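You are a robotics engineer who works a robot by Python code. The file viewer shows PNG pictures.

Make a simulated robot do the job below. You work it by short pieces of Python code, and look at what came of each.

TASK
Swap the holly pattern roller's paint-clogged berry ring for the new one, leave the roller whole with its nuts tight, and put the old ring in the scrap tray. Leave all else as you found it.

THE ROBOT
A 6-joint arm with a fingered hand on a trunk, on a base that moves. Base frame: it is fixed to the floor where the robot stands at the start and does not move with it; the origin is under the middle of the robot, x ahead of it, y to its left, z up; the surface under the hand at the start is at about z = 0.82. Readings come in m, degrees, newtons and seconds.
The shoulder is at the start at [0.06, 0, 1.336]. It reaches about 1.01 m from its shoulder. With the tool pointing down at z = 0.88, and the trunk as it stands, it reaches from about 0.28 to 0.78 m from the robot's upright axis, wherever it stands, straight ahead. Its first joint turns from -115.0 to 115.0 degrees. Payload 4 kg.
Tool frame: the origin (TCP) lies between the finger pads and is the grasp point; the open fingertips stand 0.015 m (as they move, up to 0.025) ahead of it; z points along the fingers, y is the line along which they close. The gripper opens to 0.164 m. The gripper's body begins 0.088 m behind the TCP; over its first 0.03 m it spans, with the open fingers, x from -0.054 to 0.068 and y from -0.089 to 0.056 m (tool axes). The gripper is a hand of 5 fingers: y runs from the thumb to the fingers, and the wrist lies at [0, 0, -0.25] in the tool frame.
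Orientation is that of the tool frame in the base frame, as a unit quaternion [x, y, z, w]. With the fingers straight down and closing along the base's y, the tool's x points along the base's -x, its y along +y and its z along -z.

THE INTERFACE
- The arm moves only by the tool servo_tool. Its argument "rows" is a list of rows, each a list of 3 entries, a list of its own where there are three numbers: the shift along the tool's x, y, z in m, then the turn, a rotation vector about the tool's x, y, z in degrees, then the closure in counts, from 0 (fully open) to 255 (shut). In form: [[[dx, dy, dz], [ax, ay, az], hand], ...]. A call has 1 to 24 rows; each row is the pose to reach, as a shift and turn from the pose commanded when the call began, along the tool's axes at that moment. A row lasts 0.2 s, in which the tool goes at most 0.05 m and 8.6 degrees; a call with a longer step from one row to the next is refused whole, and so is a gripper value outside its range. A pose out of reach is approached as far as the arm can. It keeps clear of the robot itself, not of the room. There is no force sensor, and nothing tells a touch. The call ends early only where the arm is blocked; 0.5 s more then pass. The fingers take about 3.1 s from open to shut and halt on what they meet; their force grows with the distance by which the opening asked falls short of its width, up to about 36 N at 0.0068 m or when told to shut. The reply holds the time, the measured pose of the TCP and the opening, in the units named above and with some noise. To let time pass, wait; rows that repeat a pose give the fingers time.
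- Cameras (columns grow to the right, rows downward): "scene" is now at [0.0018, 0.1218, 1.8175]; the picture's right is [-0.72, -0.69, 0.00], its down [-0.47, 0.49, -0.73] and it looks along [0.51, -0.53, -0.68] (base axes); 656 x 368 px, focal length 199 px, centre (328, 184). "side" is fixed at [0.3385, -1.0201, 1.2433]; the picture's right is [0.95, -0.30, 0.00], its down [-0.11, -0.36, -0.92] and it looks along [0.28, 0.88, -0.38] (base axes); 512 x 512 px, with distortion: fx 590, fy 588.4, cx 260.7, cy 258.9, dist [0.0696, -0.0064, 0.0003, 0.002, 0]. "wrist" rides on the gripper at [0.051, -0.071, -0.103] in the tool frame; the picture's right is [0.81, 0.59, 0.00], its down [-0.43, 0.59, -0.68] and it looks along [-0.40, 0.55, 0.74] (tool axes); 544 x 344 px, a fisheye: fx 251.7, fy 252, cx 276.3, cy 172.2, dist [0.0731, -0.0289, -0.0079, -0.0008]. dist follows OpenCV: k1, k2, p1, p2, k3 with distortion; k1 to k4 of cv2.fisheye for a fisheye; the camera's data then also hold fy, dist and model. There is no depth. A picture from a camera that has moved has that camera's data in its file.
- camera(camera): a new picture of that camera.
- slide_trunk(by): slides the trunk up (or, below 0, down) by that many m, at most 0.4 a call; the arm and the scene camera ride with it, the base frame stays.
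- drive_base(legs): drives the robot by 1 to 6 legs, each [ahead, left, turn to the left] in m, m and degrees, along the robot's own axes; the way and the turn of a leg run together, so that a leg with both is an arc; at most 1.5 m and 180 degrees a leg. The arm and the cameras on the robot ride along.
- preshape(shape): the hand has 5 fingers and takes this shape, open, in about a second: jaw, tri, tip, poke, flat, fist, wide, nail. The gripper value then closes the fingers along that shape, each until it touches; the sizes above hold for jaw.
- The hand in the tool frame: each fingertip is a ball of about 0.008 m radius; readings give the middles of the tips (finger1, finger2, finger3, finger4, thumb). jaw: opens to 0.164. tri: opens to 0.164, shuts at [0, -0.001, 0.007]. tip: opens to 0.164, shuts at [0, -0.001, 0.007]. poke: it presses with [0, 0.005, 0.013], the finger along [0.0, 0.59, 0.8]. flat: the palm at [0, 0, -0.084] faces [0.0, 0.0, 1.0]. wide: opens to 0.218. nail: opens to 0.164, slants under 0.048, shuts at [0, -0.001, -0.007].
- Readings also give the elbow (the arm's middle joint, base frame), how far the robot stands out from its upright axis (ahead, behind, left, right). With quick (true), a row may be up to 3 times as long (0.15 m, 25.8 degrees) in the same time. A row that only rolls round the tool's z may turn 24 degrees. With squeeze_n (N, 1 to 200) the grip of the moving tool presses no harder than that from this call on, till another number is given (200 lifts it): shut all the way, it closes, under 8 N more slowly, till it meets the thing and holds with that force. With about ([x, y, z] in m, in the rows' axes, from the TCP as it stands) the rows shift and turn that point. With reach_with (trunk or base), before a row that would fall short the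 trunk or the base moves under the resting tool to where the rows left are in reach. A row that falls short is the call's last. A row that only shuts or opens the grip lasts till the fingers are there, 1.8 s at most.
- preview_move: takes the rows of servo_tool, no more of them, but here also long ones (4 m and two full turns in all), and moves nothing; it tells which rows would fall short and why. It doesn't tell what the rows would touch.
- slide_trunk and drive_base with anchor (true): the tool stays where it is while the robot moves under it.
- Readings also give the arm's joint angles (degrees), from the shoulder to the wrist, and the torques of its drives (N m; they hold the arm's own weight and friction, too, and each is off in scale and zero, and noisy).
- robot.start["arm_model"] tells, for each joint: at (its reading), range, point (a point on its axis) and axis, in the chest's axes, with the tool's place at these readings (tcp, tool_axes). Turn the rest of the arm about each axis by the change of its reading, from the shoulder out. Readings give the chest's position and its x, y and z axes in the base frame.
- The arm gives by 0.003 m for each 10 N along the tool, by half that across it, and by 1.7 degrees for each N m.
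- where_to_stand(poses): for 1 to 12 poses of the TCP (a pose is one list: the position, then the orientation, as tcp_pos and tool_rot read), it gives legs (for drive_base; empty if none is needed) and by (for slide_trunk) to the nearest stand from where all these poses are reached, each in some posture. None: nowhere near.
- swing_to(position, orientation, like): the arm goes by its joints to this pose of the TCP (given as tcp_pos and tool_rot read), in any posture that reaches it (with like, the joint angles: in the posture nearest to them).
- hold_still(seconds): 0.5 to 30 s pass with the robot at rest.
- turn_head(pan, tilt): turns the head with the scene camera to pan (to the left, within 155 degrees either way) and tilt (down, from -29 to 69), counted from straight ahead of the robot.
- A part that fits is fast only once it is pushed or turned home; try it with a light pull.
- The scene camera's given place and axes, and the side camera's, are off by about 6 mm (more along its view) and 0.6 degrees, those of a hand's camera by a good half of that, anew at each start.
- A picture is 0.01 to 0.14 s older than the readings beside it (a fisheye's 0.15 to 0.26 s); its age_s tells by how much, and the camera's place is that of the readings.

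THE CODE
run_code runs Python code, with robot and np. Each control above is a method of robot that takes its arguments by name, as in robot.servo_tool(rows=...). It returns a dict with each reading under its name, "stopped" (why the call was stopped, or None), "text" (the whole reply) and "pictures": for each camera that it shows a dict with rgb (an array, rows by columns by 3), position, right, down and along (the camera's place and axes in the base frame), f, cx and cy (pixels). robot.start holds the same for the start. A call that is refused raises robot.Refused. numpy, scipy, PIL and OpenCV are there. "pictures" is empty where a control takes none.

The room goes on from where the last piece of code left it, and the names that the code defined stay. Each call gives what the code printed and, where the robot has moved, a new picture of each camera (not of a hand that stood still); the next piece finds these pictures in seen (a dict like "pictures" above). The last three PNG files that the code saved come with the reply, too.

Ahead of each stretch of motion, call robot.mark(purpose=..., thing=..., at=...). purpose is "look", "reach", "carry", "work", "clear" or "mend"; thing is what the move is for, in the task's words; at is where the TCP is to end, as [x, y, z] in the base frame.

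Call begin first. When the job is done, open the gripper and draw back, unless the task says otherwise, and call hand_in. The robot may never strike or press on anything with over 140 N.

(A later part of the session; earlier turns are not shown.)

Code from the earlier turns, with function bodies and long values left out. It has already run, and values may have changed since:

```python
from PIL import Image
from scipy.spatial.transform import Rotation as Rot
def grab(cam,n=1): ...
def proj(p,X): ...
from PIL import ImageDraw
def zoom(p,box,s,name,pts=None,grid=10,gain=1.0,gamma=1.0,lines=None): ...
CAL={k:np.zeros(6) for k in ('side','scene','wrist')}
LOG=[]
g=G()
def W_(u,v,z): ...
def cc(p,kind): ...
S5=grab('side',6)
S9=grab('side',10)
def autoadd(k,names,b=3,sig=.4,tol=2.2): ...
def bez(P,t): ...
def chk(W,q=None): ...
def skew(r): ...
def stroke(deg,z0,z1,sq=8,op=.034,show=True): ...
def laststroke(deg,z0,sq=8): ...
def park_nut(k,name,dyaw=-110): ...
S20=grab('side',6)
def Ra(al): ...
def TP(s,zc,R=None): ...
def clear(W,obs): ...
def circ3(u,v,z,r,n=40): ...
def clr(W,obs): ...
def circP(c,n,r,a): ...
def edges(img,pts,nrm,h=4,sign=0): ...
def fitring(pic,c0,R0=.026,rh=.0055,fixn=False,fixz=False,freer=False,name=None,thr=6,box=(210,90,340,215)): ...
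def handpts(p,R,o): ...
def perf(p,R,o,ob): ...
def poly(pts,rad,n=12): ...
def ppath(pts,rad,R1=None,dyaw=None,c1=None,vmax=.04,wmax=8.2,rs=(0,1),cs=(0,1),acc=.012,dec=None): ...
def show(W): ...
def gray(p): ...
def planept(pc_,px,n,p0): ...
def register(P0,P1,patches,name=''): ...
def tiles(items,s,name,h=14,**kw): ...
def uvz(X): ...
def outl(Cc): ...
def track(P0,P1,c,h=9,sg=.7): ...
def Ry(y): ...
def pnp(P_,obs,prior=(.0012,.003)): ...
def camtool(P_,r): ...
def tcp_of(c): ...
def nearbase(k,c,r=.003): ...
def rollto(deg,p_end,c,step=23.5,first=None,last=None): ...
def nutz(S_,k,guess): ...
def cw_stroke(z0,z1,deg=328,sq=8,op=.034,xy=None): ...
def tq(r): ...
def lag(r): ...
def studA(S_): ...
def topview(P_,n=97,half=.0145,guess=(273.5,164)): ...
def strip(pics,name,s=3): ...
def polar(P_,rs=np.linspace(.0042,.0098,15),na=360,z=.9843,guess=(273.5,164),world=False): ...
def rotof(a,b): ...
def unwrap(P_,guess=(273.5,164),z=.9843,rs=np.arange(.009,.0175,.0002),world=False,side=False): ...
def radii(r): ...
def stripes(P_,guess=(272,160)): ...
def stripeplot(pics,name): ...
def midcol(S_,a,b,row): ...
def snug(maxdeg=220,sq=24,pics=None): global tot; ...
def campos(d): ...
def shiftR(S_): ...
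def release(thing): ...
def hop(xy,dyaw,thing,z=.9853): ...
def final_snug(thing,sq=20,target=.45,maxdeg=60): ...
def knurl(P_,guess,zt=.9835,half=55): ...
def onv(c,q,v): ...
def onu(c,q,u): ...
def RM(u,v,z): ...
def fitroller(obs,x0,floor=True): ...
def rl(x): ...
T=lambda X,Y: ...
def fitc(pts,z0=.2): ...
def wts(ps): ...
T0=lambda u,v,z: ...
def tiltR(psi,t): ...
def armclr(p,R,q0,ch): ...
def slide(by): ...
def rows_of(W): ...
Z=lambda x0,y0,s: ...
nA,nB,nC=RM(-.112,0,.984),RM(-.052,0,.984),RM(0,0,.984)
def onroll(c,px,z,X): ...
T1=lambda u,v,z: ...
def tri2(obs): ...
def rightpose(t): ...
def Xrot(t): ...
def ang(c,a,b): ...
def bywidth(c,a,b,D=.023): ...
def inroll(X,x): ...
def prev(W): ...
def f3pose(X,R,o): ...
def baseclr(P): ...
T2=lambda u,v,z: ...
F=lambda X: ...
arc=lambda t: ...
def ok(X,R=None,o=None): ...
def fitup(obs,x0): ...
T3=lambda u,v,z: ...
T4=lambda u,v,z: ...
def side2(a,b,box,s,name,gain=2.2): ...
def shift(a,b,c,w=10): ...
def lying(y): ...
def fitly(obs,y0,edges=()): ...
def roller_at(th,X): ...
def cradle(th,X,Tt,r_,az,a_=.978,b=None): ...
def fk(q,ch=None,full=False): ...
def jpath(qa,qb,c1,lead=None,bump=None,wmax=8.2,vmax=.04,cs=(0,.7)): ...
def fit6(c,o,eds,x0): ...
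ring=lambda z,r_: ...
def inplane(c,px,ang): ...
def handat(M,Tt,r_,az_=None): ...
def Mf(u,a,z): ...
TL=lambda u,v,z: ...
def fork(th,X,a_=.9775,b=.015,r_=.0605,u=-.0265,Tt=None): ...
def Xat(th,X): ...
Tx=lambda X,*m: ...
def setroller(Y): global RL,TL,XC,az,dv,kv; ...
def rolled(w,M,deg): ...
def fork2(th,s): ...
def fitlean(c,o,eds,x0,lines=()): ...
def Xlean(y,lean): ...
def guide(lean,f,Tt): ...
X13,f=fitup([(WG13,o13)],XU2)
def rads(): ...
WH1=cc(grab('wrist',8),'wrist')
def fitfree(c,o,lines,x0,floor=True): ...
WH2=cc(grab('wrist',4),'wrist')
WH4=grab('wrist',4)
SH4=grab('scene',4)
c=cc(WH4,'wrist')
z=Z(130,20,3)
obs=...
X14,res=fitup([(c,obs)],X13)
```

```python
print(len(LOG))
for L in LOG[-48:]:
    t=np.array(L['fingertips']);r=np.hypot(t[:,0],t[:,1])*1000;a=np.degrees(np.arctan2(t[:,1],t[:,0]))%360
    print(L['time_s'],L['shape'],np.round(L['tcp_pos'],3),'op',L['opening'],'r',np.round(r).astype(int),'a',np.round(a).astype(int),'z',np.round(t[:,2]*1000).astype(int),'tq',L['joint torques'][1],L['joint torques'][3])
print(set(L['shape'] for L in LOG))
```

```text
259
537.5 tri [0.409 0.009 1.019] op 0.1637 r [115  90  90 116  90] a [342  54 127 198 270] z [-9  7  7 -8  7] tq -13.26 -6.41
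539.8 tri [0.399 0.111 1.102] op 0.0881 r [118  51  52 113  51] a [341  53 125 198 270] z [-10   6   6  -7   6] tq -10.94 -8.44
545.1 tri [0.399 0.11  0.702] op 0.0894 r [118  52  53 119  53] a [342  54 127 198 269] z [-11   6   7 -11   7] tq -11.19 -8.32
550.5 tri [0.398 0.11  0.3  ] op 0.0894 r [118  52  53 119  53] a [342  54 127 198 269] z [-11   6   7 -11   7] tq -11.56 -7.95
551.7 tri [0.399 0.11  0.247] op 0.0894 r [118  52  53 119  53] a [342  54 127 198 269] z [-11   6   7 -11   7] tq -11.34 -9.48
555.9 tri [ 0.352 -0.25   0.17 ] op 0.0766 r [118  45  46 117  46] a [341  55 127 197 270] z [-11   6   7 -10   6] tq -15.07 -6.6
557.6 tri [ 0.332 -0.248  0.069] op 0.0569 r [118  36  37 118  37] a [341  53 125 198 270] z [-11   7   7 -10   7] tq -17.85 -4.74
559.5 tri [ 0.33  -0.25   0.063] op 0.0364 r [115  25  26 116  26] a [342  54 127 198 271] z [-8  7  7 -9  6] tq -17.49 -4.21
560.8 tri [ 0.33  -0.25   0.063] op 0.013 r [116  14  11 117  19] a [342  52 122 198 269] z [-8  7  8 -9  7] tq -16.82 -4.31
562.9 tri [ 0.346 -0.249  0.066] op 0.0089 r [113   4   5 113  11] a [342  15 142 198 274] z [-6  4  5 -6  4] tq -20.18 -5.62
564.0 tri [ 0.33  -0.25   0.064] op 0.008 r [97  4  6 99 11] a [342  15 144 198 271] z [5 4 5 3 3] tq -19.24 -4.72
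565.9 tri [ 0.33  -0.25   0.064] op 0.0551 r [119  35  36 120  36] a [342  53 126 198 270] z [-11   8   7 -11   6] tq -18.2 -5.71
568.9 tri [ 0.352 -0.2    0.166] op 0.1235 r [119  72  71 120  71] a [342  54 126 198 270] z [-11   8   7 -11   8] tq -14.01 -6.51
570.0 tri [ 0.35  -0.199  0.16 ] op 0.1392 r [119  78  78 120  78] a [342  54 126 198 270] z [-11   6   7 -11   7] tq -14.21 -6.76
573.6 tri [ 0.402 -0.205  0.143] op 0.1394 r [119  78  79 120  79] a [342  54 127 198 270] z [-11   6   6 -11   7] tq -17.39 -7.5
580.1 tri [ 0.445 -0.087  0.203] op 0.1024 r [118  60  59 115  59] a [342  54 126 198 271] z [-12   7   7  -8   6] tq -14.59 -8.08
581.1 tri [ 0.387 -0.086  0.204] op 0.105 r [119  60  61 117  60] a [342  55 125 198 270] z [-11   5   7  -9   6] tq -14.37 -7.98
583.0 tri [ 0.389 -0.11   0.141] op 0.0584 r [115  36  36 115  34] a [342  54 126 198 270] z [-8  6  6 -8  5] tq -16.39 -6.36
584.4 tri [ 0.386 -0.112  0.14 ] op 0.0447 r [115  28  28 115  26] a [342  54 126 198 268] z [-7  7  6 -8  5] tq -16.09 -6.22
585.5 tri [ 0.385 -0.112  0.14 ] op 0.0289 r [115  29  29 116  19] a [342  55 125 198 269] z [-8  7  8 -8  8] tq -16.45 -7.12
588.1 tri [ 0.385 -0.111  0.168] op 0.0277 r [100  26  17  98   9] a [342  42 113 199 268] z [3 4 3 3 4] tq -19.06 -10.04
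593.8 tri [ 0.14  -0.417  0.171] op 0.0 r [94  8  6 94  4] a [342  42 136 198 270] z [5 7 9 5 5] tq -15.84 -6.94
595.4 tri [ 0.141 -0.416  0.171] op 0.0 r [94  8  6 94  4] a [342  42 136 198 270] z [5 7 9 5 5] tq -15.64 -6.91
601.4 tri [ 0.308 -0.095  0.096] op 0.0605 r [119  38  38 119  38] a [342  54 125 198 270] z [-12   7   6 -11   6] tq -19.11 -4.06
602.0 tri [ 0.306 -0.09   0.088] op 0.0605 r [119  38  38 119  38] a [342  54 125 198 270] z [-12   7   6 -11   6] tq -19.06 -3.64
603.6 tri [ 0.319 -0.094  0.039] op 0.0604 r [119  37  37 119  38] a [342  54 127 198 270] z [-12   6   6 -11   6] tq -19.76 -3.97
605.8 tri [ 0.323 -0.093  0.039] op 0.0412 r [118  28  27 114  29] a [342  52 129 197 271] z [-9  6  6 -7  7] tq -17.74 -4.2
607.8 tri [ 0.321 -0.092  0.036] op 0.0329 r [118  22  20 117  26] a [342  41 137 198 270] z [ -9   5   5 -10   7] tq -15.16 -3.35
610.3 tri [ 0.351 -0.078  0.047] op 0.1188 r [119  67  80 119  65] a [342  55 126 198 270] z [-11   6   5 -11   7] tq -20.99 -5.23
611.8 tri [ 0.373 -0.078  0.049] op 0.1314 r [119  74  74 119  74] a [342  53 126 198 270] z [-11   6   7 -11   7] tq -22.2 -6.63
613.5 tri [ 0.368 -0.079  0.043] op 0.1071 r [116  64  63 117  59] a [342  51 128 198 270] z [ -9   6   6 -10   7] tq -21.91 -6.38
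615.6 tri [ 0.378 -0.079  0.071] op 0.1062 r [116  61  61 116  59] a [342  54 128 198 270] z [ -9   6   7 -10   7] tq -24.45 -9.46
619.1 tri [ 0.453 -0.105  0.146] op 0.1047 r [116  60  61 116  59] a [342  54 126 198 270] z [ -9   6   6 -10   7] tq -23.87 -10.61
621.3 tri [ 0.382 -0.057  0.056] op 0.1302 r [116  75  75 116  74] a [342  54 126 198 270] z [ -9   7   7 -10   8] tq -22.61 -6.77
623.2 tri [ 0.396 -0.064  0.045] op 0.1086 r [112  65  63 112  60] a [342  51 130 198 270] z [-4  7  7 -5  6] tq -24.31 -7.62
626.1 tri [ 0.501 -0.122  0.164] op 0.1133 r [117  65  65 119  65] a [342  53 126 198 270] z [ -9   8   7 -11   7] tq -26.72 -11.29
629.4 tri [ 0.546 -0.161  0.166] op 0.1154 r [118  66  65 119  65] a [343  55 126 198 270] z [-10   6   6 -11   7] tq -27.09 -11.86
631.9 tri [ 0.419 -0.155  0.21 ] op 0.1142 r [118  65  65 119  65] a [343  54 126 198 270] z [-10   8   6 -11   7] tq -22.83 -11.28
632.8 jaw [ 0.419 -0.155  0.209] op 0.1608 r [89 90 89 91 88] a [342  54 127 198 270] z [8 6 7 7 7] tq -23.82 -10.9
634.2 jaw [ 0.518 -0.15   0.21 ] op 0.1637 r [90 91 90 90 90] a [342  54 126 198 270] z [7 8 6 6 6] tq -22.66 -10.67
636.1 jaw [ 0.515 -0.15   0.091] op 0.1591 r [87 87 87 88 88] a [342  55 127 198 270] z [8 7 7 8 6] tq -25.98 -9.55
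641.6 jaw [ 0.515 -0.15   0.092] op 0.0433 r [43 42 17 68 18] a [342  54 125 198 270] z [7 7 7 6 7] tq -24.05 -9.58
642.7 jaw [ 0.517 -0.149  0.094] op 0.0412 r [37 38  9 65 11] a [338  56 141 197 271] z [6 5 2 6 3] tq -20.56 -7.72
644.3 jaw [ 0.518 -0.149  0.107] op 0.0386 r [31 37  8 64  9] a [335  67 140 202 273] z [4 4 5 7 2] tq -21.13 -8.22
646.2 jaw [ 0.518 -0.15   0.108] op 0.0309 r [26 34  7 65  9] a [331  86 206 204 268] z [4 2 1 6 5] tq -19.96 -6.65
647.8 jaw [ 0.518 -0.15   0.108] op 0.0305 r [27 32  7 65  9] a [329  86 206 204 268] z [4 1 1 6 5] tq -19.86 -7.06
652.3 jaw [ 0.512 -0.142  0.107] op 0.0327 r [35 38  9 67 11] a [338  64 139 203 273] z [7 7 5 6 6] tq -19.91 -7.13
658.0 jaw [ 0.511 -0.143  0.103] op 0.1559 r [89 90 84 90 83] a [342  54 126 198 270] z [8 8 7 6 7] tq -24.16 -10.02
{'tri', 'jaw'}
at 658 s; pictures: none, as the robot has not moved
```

```python
S80=grab('side',8);cs=cc(S80,'side')
zoom(S80,(0,0,512,512),2,'/tmp/a.png',grid=50)
pk=[W_(u,v,.826) for u,v in ((-.131,-.0165),(.019,-.0165),(.019,.0165),(-.131,.0165),(-.131,-.0165))]
print(proj(cs,pk))
zoom(S80,(180,215,320,295),9,'/tmp/b.png',grid=10,lines=[proj(cs,pk)])
c2=cc(SH4,'scene')
zoom(SH4,(280,5,400,50),10,'/tmp/c.png',grid=10,lines=[proj(c2,pk)])
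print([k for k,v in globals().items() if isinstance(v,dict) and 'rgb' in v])
```

```text
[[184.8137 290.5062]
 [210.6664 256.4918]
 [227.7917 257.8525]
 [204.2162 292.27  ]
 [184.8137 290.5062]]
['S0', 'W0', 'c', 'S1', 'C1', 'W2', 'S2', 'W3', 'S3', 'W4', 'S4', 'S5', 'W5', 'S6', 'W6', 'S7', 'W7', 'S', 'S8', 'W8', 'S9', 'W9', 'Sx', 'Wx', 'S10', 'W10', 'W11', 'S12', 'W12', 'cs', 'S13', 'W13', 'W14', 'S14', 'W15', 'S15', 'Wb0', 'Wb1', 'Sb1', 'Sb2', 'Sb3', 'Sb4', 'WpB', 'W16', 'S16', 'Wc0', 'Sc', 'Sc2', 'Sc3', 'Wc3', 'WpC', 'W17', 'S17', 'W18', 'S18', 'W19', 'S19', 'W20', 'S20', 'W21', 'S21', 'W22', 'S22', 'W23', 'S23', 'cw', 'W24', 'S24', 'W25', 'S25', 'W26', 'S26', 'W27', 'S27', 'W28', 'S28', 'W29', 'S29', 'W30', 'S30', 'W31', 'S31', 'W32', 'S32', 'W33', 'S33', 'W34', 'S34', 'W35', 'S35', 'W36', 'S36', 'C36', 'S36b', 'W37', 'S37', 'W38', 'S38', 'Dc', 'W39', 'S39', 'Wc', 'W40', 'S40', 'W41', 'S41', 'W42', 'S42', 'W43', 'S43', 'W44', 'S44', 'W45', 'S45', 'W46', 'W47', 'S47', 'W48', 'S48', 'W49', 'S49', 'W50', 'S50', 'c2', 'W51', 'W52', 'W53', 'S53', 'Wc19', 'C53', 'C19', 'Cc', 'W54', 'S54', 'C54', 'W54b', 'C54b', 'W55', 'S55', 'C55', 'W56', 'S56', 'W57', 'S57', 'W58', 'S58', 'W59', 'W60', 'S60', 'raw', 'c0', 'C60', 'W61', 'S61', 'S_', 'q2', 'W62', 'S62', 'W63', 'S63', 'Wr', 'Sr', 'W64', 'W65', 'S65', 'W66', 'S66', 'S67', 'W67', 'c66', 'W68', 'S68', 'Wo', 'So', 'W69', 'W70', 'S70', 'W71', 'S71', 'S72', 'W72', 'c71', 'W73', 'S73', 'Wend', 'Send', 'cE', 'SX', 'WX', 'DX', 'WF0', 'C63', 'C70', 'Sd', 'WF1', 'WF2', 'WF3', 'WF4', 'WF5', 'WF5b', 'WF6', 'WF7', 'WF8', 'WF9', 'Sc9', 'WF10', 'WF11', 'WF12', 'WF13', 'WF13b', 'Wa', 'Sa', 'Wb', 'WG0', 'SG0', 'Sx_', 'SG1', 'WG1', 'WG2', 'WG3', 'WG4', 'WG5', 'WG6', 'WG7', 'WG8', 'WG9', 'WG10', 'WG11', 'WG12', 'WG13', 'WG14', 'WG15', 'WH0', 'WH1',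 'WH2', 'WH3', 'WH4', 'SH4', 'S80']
at 658 s; pictures: a.png, b.png, c.png
```

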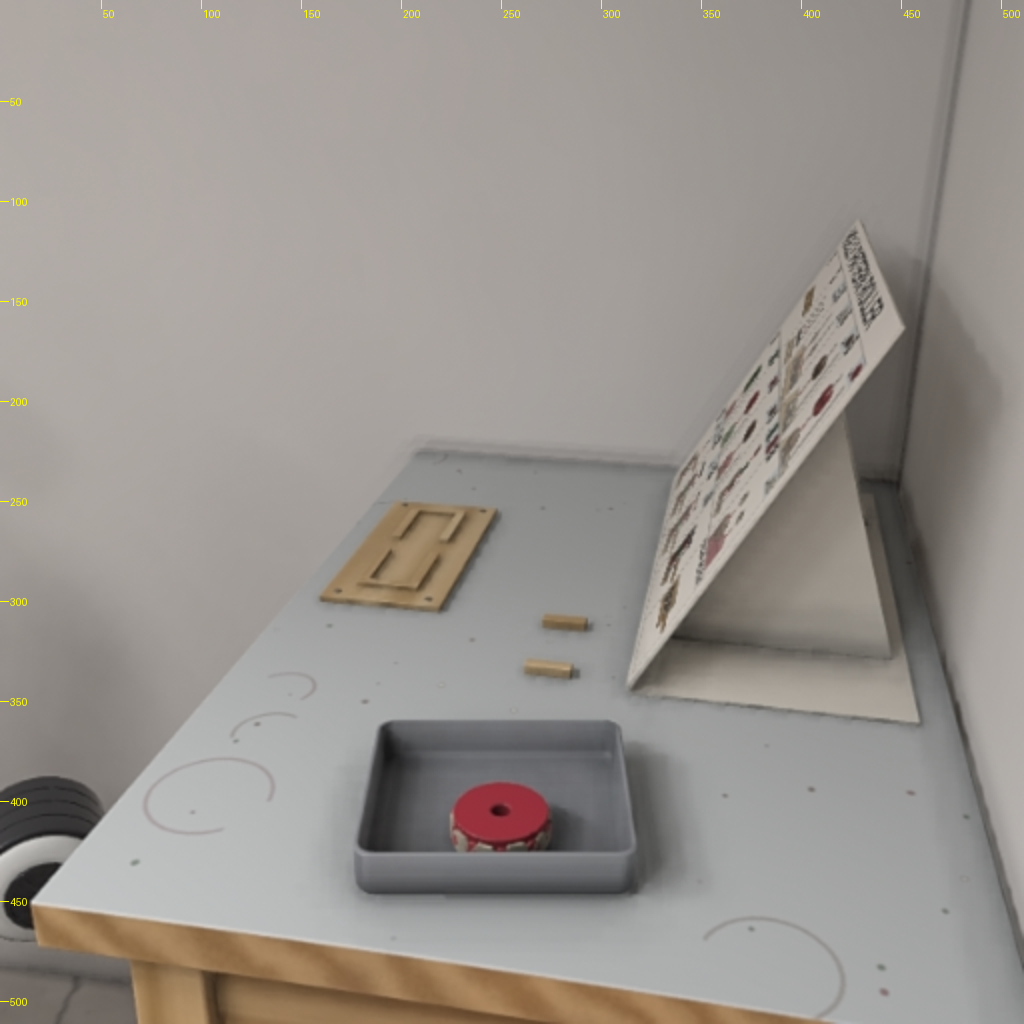

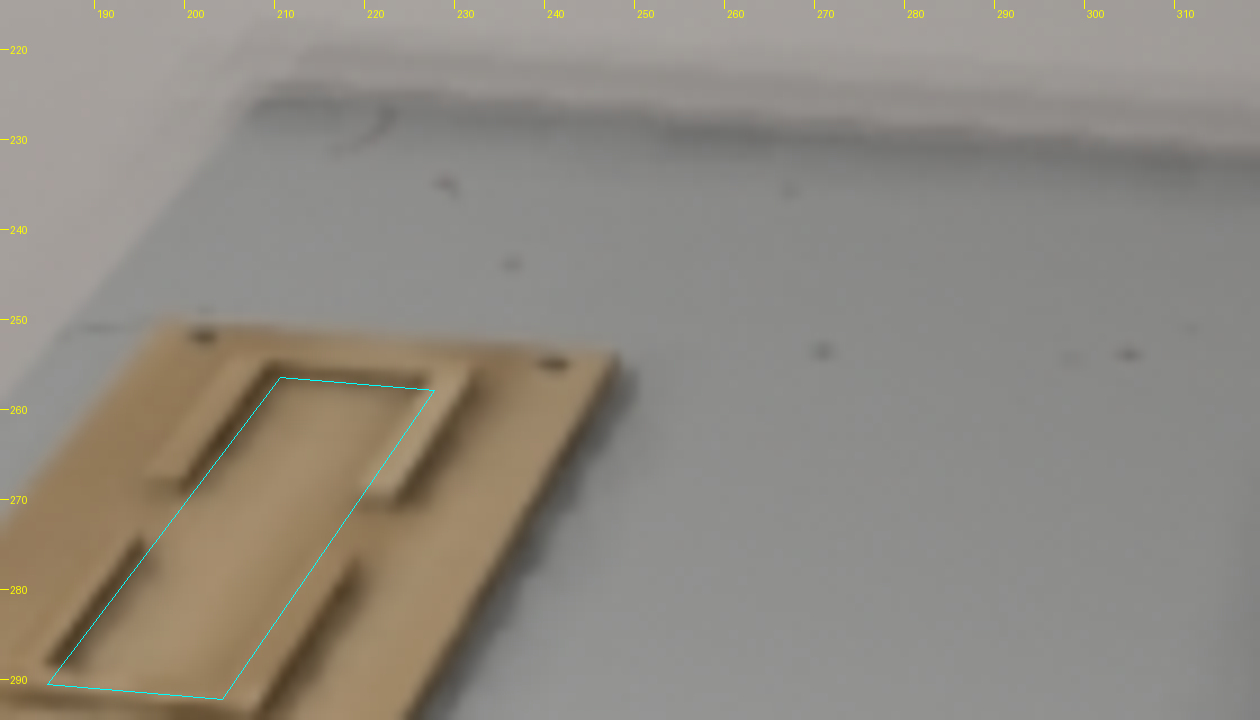

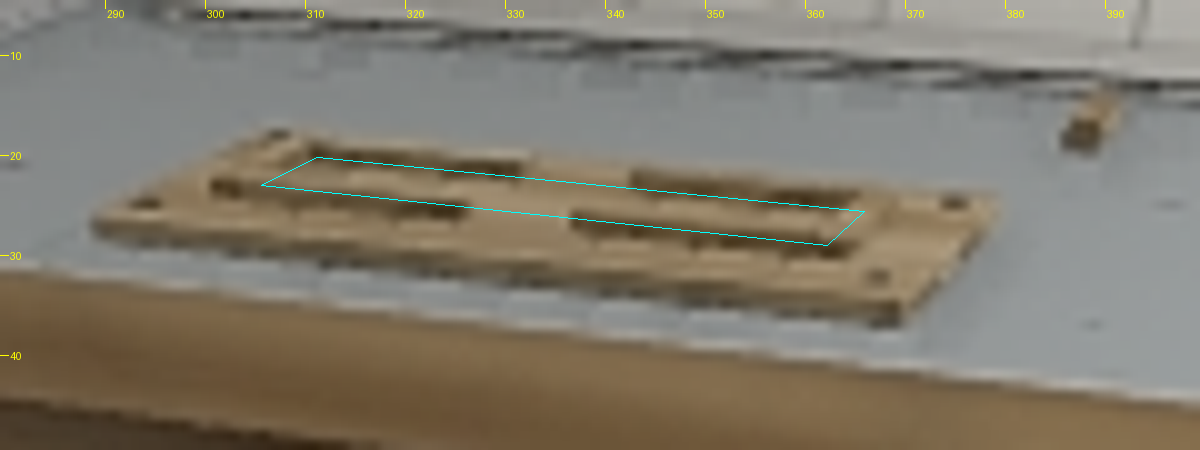

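```python
names=['S5','S9','S13','S20','S24','S28','S30','S33','S40','S45','S56','S61']
ims=[]
for n in names:
    a=globals()[n]['rgb'][40:340,100:400];im=Image.fromarray(a).resize((400,400),Image.BICUBIC);ImageDraw.Draw(im).text((5,5),n,fill=(255,255,0));ims.append(np.array(im))
Image.fromarray(np.vstack([np.hstack(ims[i:i+4]) for i in (0,4,8)])).save('/tmp/a.png')
zoom(WH1,(0,0,544,344),2.4,'/tmp/b.png',grid=50,gamma=.7)
zoom(WH2,(0,0,544,344),2.4,'/tmp/c.png',grid=50,gamma=.7)
```

```text
at 658 s; pictures: a.png, b.png, c.png
```

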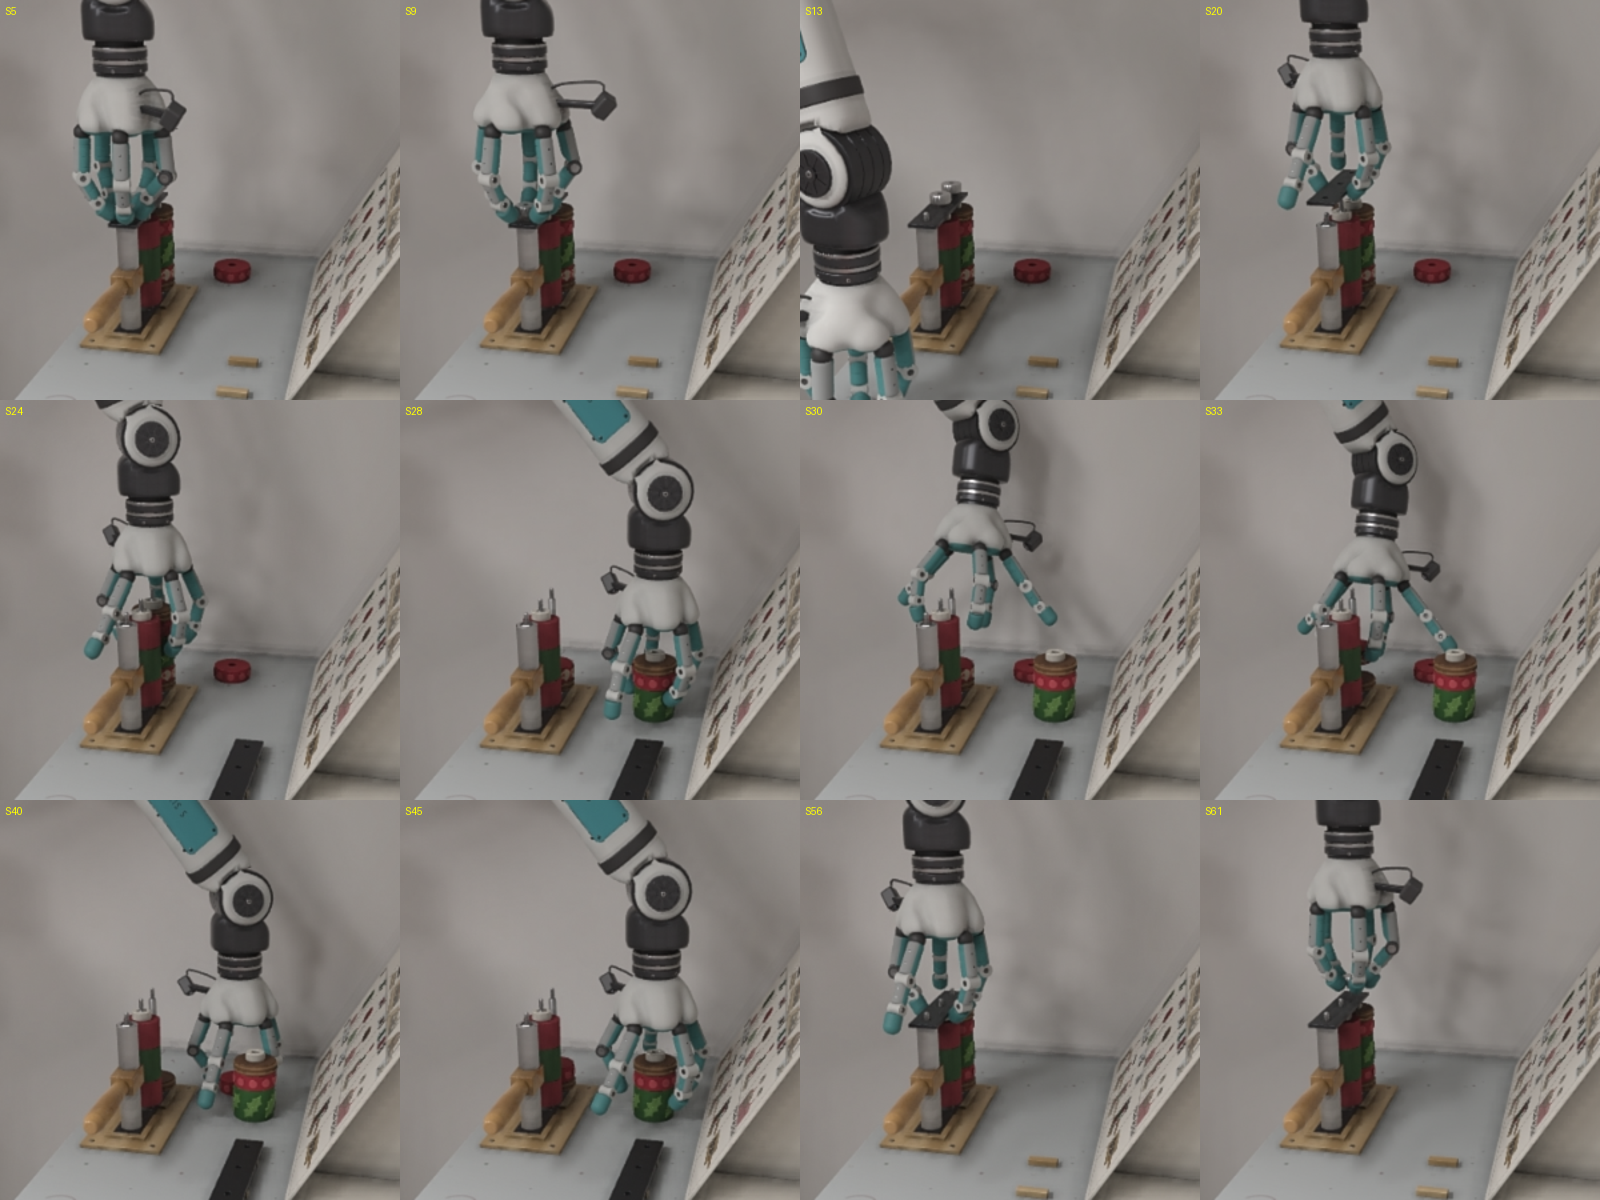

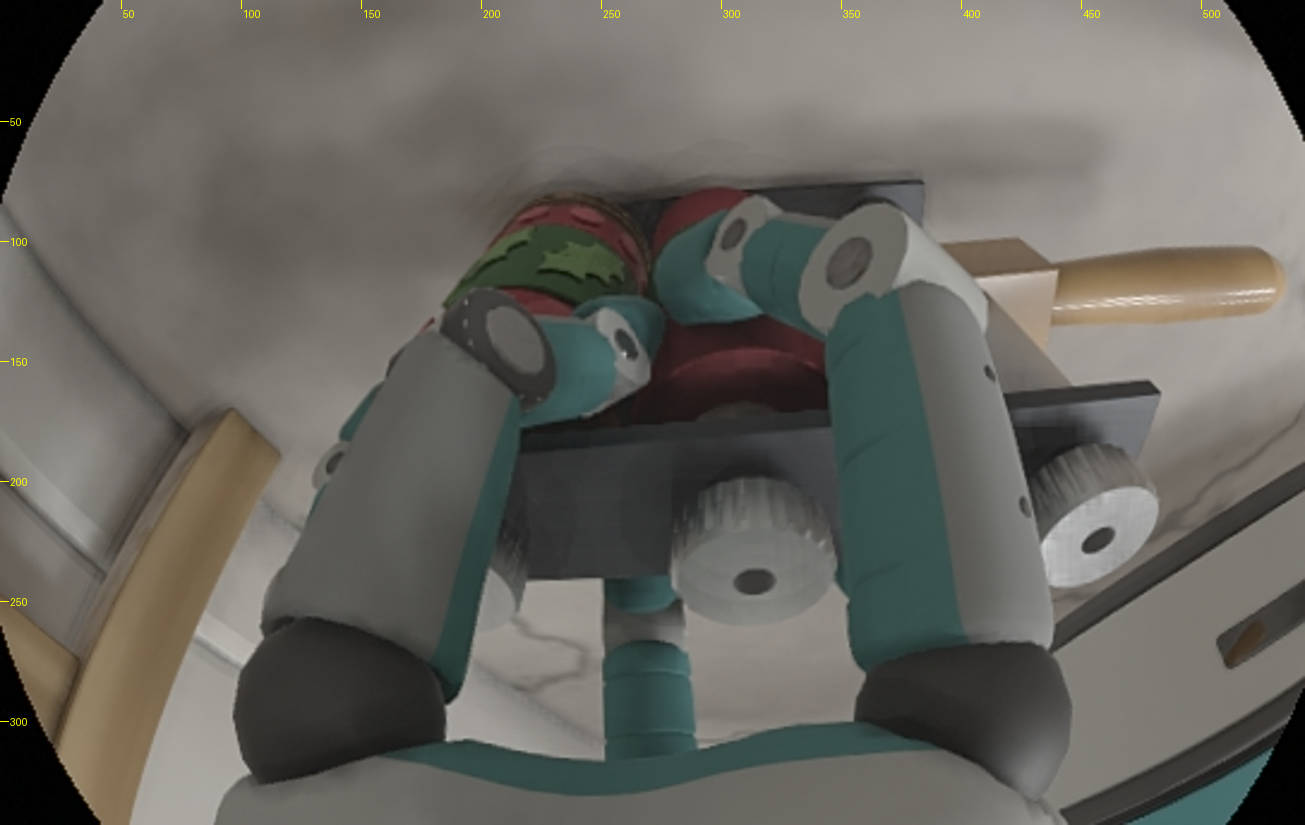

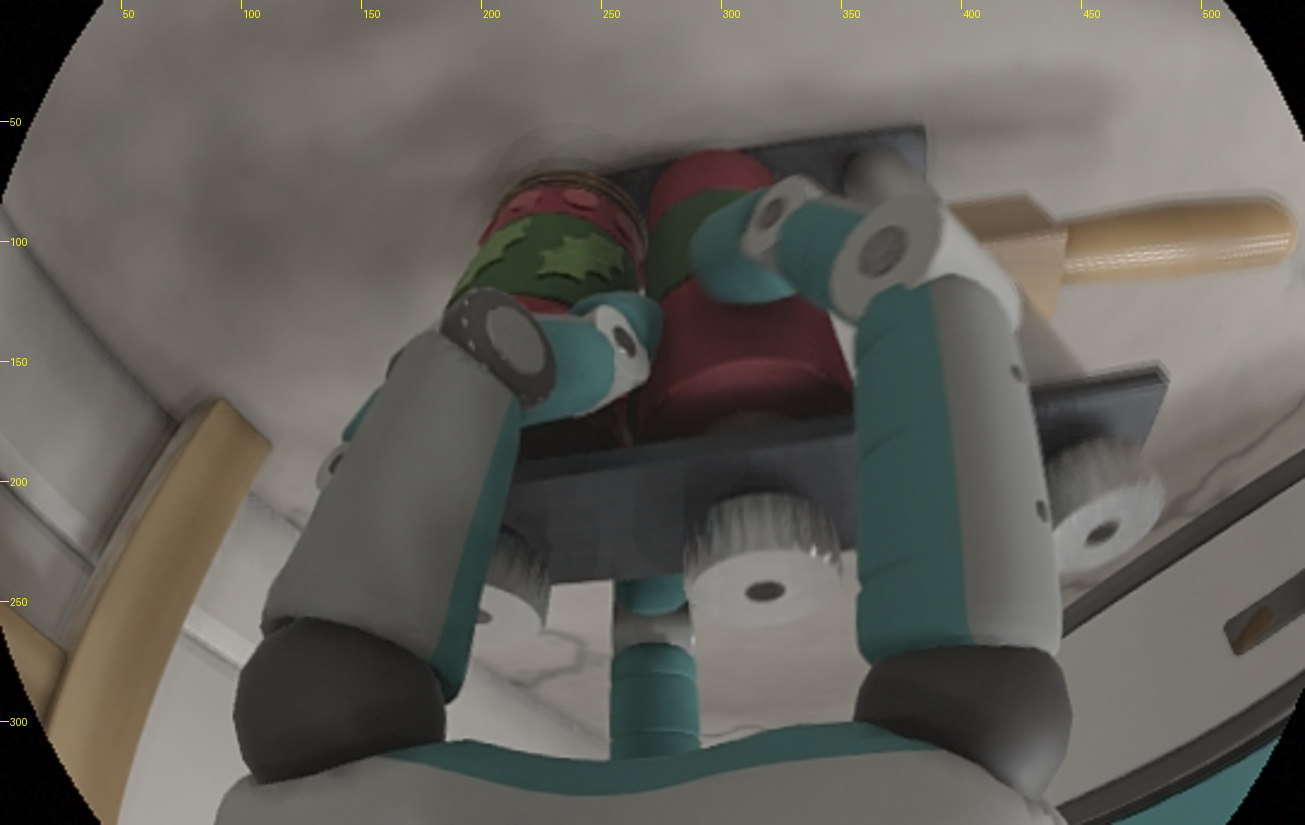

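```python
zoom(S5,(140,110,260,230),9,'/tmp/a.png',grid=10,gamma=.8)
zoom(S9,(140,110,260,230),9,'/tmp/b.png',grid=10,gamma=.8)
zoom(S20,(140,100,260,220),9,'/tmp/c.png',grid=10,gamma=.8)
```

```text
at 658 s; pictures: a.png, b.png, c.png
```

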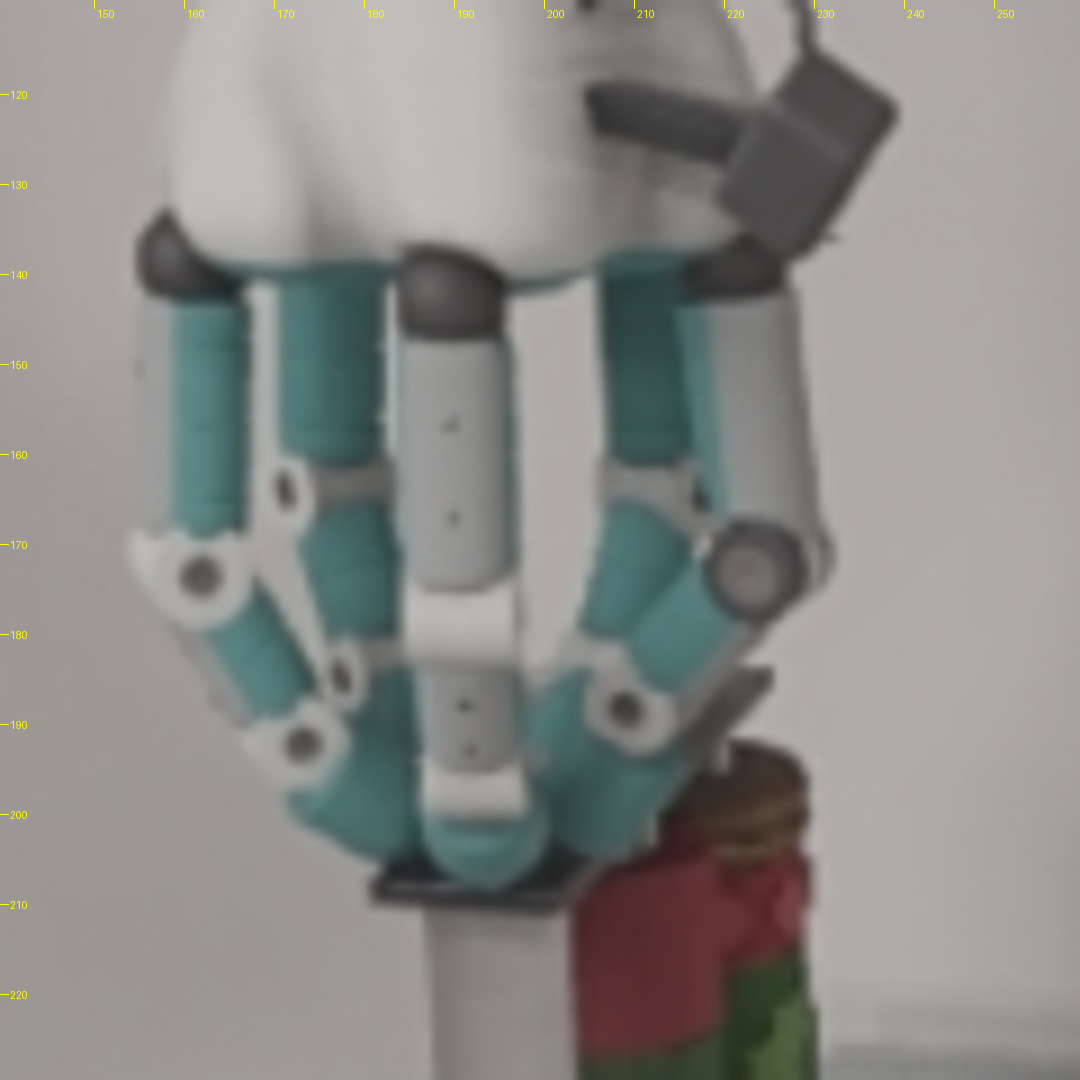

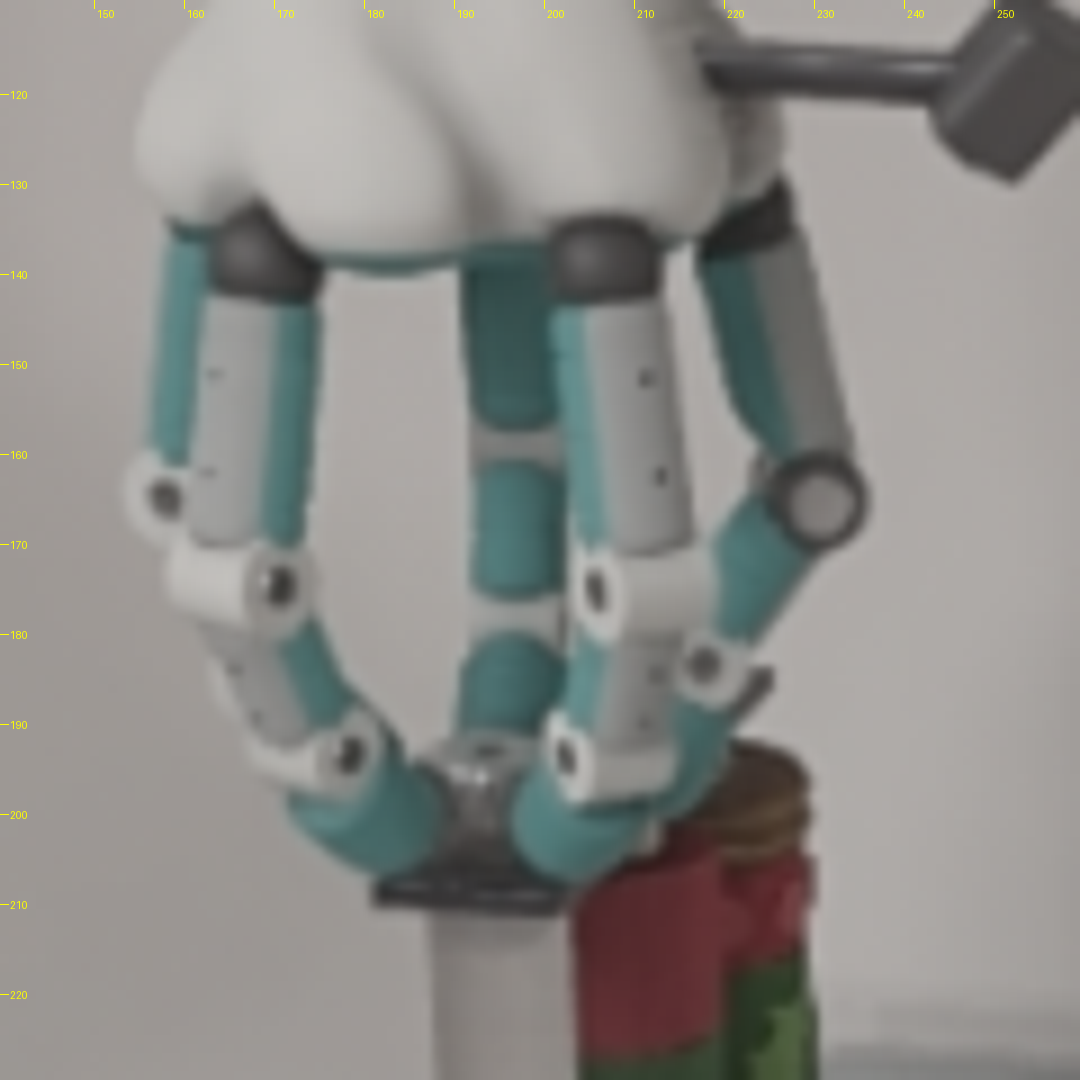

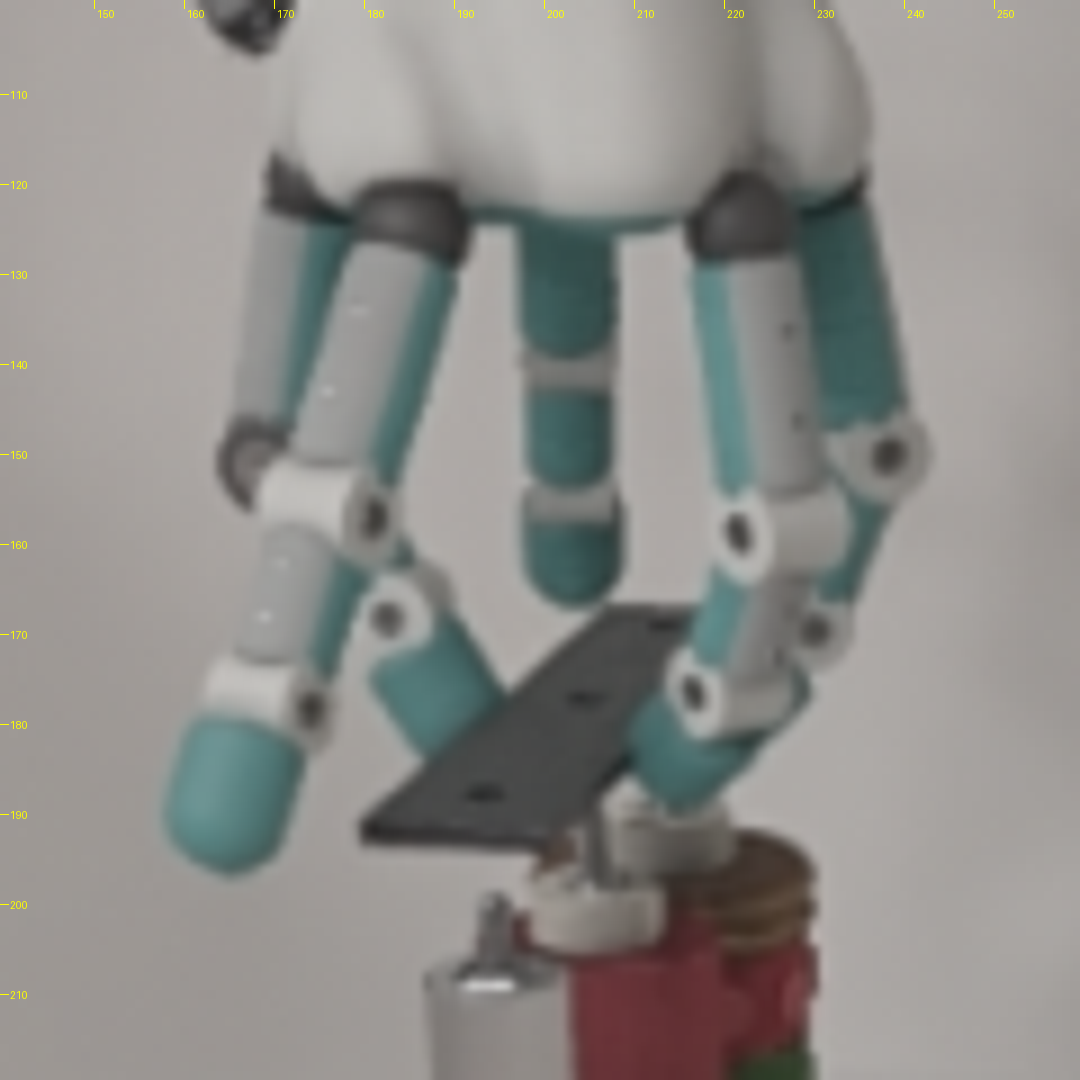

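```python
from scipy.optimize import minimize
import time
# offline quasi-static model, mm and N; roller coords (u,v,z) with z in jig heights, right-handed enough by symmetry
def sdcyl(P,u,r,z0,z1):
    a=np.hypot(P[...,0]-u,P[...,1])-r;b=np.abs(P[...,2]-(z0+z1)/2)-(z1-z0)/2
    return np.minimum(np.maximum(a,b),0)+np.hypot(np.maximum(a,0),np.maximum(b,0))
def sdbox(P,c,h):
    q=np.abs(P-c)-h;return np.minimum(q.max(-1),0)+np.linalg.norm(np.maximum(q,0),axis=-1)
def gsim(al,u0,zt,tilt,F,kj=1.2,ks=.6,W=6.5,cu=-50,v0=0,Ws=(1,1.3,1.6,2,2.5,3),rf=8.5,show=True):
    al=np.radians(al);n=len(al);F=np.ones(n)*F
    d=np.c_[np.cos(al),np.sin(al),0*al];e=np.c_[-np.sin(al),np.cos(al),0*al];ez=np.array([0,0,1.])
    Rh=Rot.from_euler('y',tilt,degrees=True).as_matrix();H=np.array([u0,v0,zt]);Cm=np.array([cu,0,897.])
    s1=np.linspace(0,1,16);s2=np.linspace(0,1,10)[1:]
    def pts(Y):
        r,s,a=Y[:,6:6+n],Y[:,6+n:6+2*n],Y[:,6+2*n:]
        sg=np.radians(np.interp(r,[0,10,24,45,65,95],[50,44,35,20,5,-14]))
        rr=np.concatenate([r[...,None]+22*s1*np.sin(sg)[...,None],(r+22*np.sin(sg))[...,None]+34*s2*np.sin(sg-.12)[...,None]],-1)
        hh=np.concatenate([22*s1*np.cos(sg)[...,None],(22*np.cos(sg))[...,None]+34*s2*np.cos(sg-.12)[...,None]],-1)
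        P=rr[...,None]*d[None,:,None]+(s[...,None]*(1-hh/92))[...,None]*e[None,:,None]+(hh+a[...,None]*(1-hh/92))[...,None]*ez
        P=P@Rh.T+H;Rr=Rot.from_rotvec(Y[:,3:6]/60).as_matrix()
        return np.einsum('bij,bfpi->bfpj',Rr,P-Cm-Y[:,None,None,:3])+Cm,P
    def pens(Y):
        P,Pw=pts(Y)
        D=[sdbox(P,[-56,0,966],[75,16.5,2]),sdcyl(P,0,26.7,840,951),sdcyl(P,-52,22.5,840,953),sdcyl(P,-112,12.5,830,964),sdcyl(P,0,12,951,964),sdcyl(P,-52,12,953,964)]+[sdcyl(P,u,11,968,984) for u in(0,-52,-112)]
        return np.stack([np.maximum(rf-x.min(-1),0) for x in D],-1),P,Pw
    K=np.array([7,kj,kj,4,.5,.5,1,1,1])
    def En(Y,w,f,hold):
        p,P,Pw=pens(Y);r=Y[:,6:6+n]
        E=.5*(K*p*p).sum((1,2))+f*(F*r).sum(1)+.5*ks*(Y[:,6+n:6+2*n]**2).sum(1)+.5*1.5*(Y[:,6+2*n:]**2).sum(1)+w*Y[:,2]+.5*3*(np.maximum(6-r,0)**2).sum(1)
        T=Pw[:,:,0];dd=np.linalg.norm(T[:,:,None]-T[:,None],axis=-1)+100*np.eye(n);E+=.25*3*(np.maximum(16-dd,0)**2).sum((1,2))
        return E+hold*.5*(Y[:,:6]**2).sum(1)
    m=6+3*n;I=np.r_[np.zeros((1,m)),np.eye(m)*.02,-np.eye(m)*.02]
    def relax(y,w,f,hold,it,st=1.5):
        for i in range(it):
            def fg(x):
                E=En(x+I,w,f,hold);return E[0],(E[1:m+1]-E[m+1:])/.04
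            y2=minimize(fg,y,jac=True,method='L-BFGS-B',bounds=list(zip(y-st,y+st)),options=dict(maxiter=12)).x
            dn=np.abs(y2-y).max();y=y2
            if dn<.05 or np.abs(y[:3]).max()>75: break
        return y
    y=np.zeros(m);y[6:6+n]=82
    y=relax(y,0,.3,30,40,3);y=relax(y,0,1,30,25);out=None;cap=0
    for k in Ws:
        y=relax(y,W*k,1,0,60);p,P,_=pens(y[None])
        if out is None: out=(np.round(y[:3]),np.round(np.degrees(y[3:6]/60)),np.round(P[0,:,0]).astype(int).tolist(),np.round(p[0,:,0]*7,1))
        if np.abs(y[:3]).max()>70: break
        cap=k
    if show: print('u0',u0,'zt',zt,'tilt',tilt,'F',F[0],'cap x',cap,'| shift',out[0],'rot',out[1],'tips',out[2],'plateF',out[3])
    return cap,out
JA=[0,72,-72,144,-144]
t=time.time()
for a in [(-35,945,0,5),(-35,945,0,8),(-40,950,12,5),(-40,950,12,8)]:
    gsim(JA,*a,v0=.7);print(time.time()-t)
```

```text
u0 -35 zt 945 tilt 0 F 5.0 cap x 1.6 | shift [-2.  6. -6.] rot [  4. -13.   1.] tips [[31, -4, 936], [-26, 5, 945], [-26, -10, 945], [-30, 19, 948], [-33, -22, 951]] plateF [0.  3.9 3.  2.5 2.4]
3.4806594848632812
u0 -35 zt 945 tilt 0 F 8.0 cap x 2 | shift [ 22. -28. -10.] rot [-22. -42. -28.] tips [[-15, 13, 955], [-28, 16, 951], [-24, 1, 956], [-21, 26, 959], [-27, -15, 951]] plateF [3.7 5.1 5.6 4.7 7.8]
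7.459736108779907
u0 -40 zt 950 tilt 12 F 5.0 cap x 0 | shift [-34.   1. -75.] rot [ -5. -30.  -2.] tips [[65, -6, 975], [54, -2, 984], [56, -17, 981], [44, 2, 994], [46, -13, 991]] plateF [0. 0. 0. 0. 0.]
9.374276399612427
u0 -40 zt 950 tilt 12 F 8.0 cap x 1.6 | shift [  6. -30.  -3.] rot [-25. -31. -30.] tips [[-17, 27, 950], [-28, 16, 951], [-25, 2, 956], [-26, 26, 962], [-28, -14, 950]] plateF [0.  3.8 6.6 5.9 7.9]
13.475833654403687
at 658 s; pictures: none, as the robot has not moved
```

```python
TR=[-90,54,126]
t=time.time()
for u0,zt,tilt,S in [(-29,942,0,8),(-29,942,0,14),(-36,945,0,10),(-42,950,0,10),(-42,945,0,14),(-52,956,0,8),(-52,956,0,12),(-52,950,0,12),(-66,950,0,10),(-72,945,0,12),(-80,940,0,12),(-87,935,0,12)]:
    gsim(TR,u0,zt,tilt,np.array([1,.618,.618])*S,v0=0)
print(time.time()-t)
```

```text
u0 -29 zt 942 tilt 0 F 8.0 cap x 3 | shift [ 17. -26.  -4.] rot [-16. -19.   5.] tips [[-28, 7, 942], [-19, 27, 947], [-31, 20, 949]] plateF [7.1 0.  2.2]
u0 -29 zt 942 tilt 0 F 14.0 cap x 2 | shift [ 23. -33.  -3.] rot [-22. -24.   4.] tips [[-29, 10, 947], [-34, 21, 956], [-22, 23, 948]] plateF [8.5 2.5 0. ]
u0 -36 zt 945 tilt 0 F 10.0 cap x 3 | shift [ 15. -34.  -0.] rot [-22. -22.   4.] tips [[-29, 10, 946], [-24, 21, 953], [-37, 24, 958]] plateF [8.4 1.  2.9]
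u0 -42 zt 950 tilt 0 F 10.0 cap x 2.5 | shift [  9. -31.   4.] rot [-20. -22.   3.] tips [[-29, 9, 945], [-25, 20, 952], [-38, 24, 958]] plateF [8.4 1.3 2. ]
u0 -42 zt 945 tilt 0 F 14.0 cap x 3 | shift [ 11. -31.   0.] rot [-20. -25.   5.] tips [[-29, 9, 945], [-33, 21, 955], [-22, 22, 946]] plateF [7.  2.1 0. ]
u0 -52 zt 956 tilt 0 F 8.0 cap x 0 | shift [ -9. -11. -76.] rot [ 7. -7. -4.] tips [[-28, 24, 1028], [-22, 37, 1026], [-37, 36, 1028]] plateF [0. 0. 0.]
u0 -52 zt 956 tilt 0 F 12.0 cap x 3 | shift [ -3. -21.  -1.] rot [-15.  42.  13.] tips [[-83, 6, 948], [-88, 20, 948], [-94, 11, 940]] plateF [4.1 3.4 0. ]
u0 -52 zt 950 tilt 0 F 12.0 cap x 2.5 | shift [  1. -33.   4.] rot [-21. -23.   6.] tips [[-29, 9, 945], [-24, 21, 953], [-37, 23, 958]] plateF [9.4 1.5 3.8]
u0 -66 zt 950 tilt 0 F 10.0 cap x 3 | shift [-17. -20.  -8.] rot [-13.  42.  11.] tips [[-84, 5, 947], [-87, 20, 950], [-95, 12, 940]] plateF [4.4 3.5 0. ]
u0 -72 zt 945 tilt 0 F 12.0 cap x 3 | shift [-23. -21. -12.] rot [-15.  42.  13.] tips [[-83, 6, 948], [-88, 20, 948], [-94, 11, 940]] plateF [4.  3.4 0. ]
u0 -80 zt 940 tilt 0 F 12.0 cap x 3 | shift [-31. -21. -17.] rot [-15.  42.  13.] tips [[-83, 6, 948], [-88, 20, 948], [-94, 11, 940]] plateF [4.  3.4 0. ]
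u0 -87 zt 935 tilt 0 F 12.0 cap x 3 | shift [-38. -21. -22.] rot [-15.  42.  13.] tips [[-83, 6, 948], [-88, 20, 948], [-94, 11, 940]] plateF [4.  3.4 0. ]
17.748076677322388
at 658 s; pictures: none, as the robot has not moved
```

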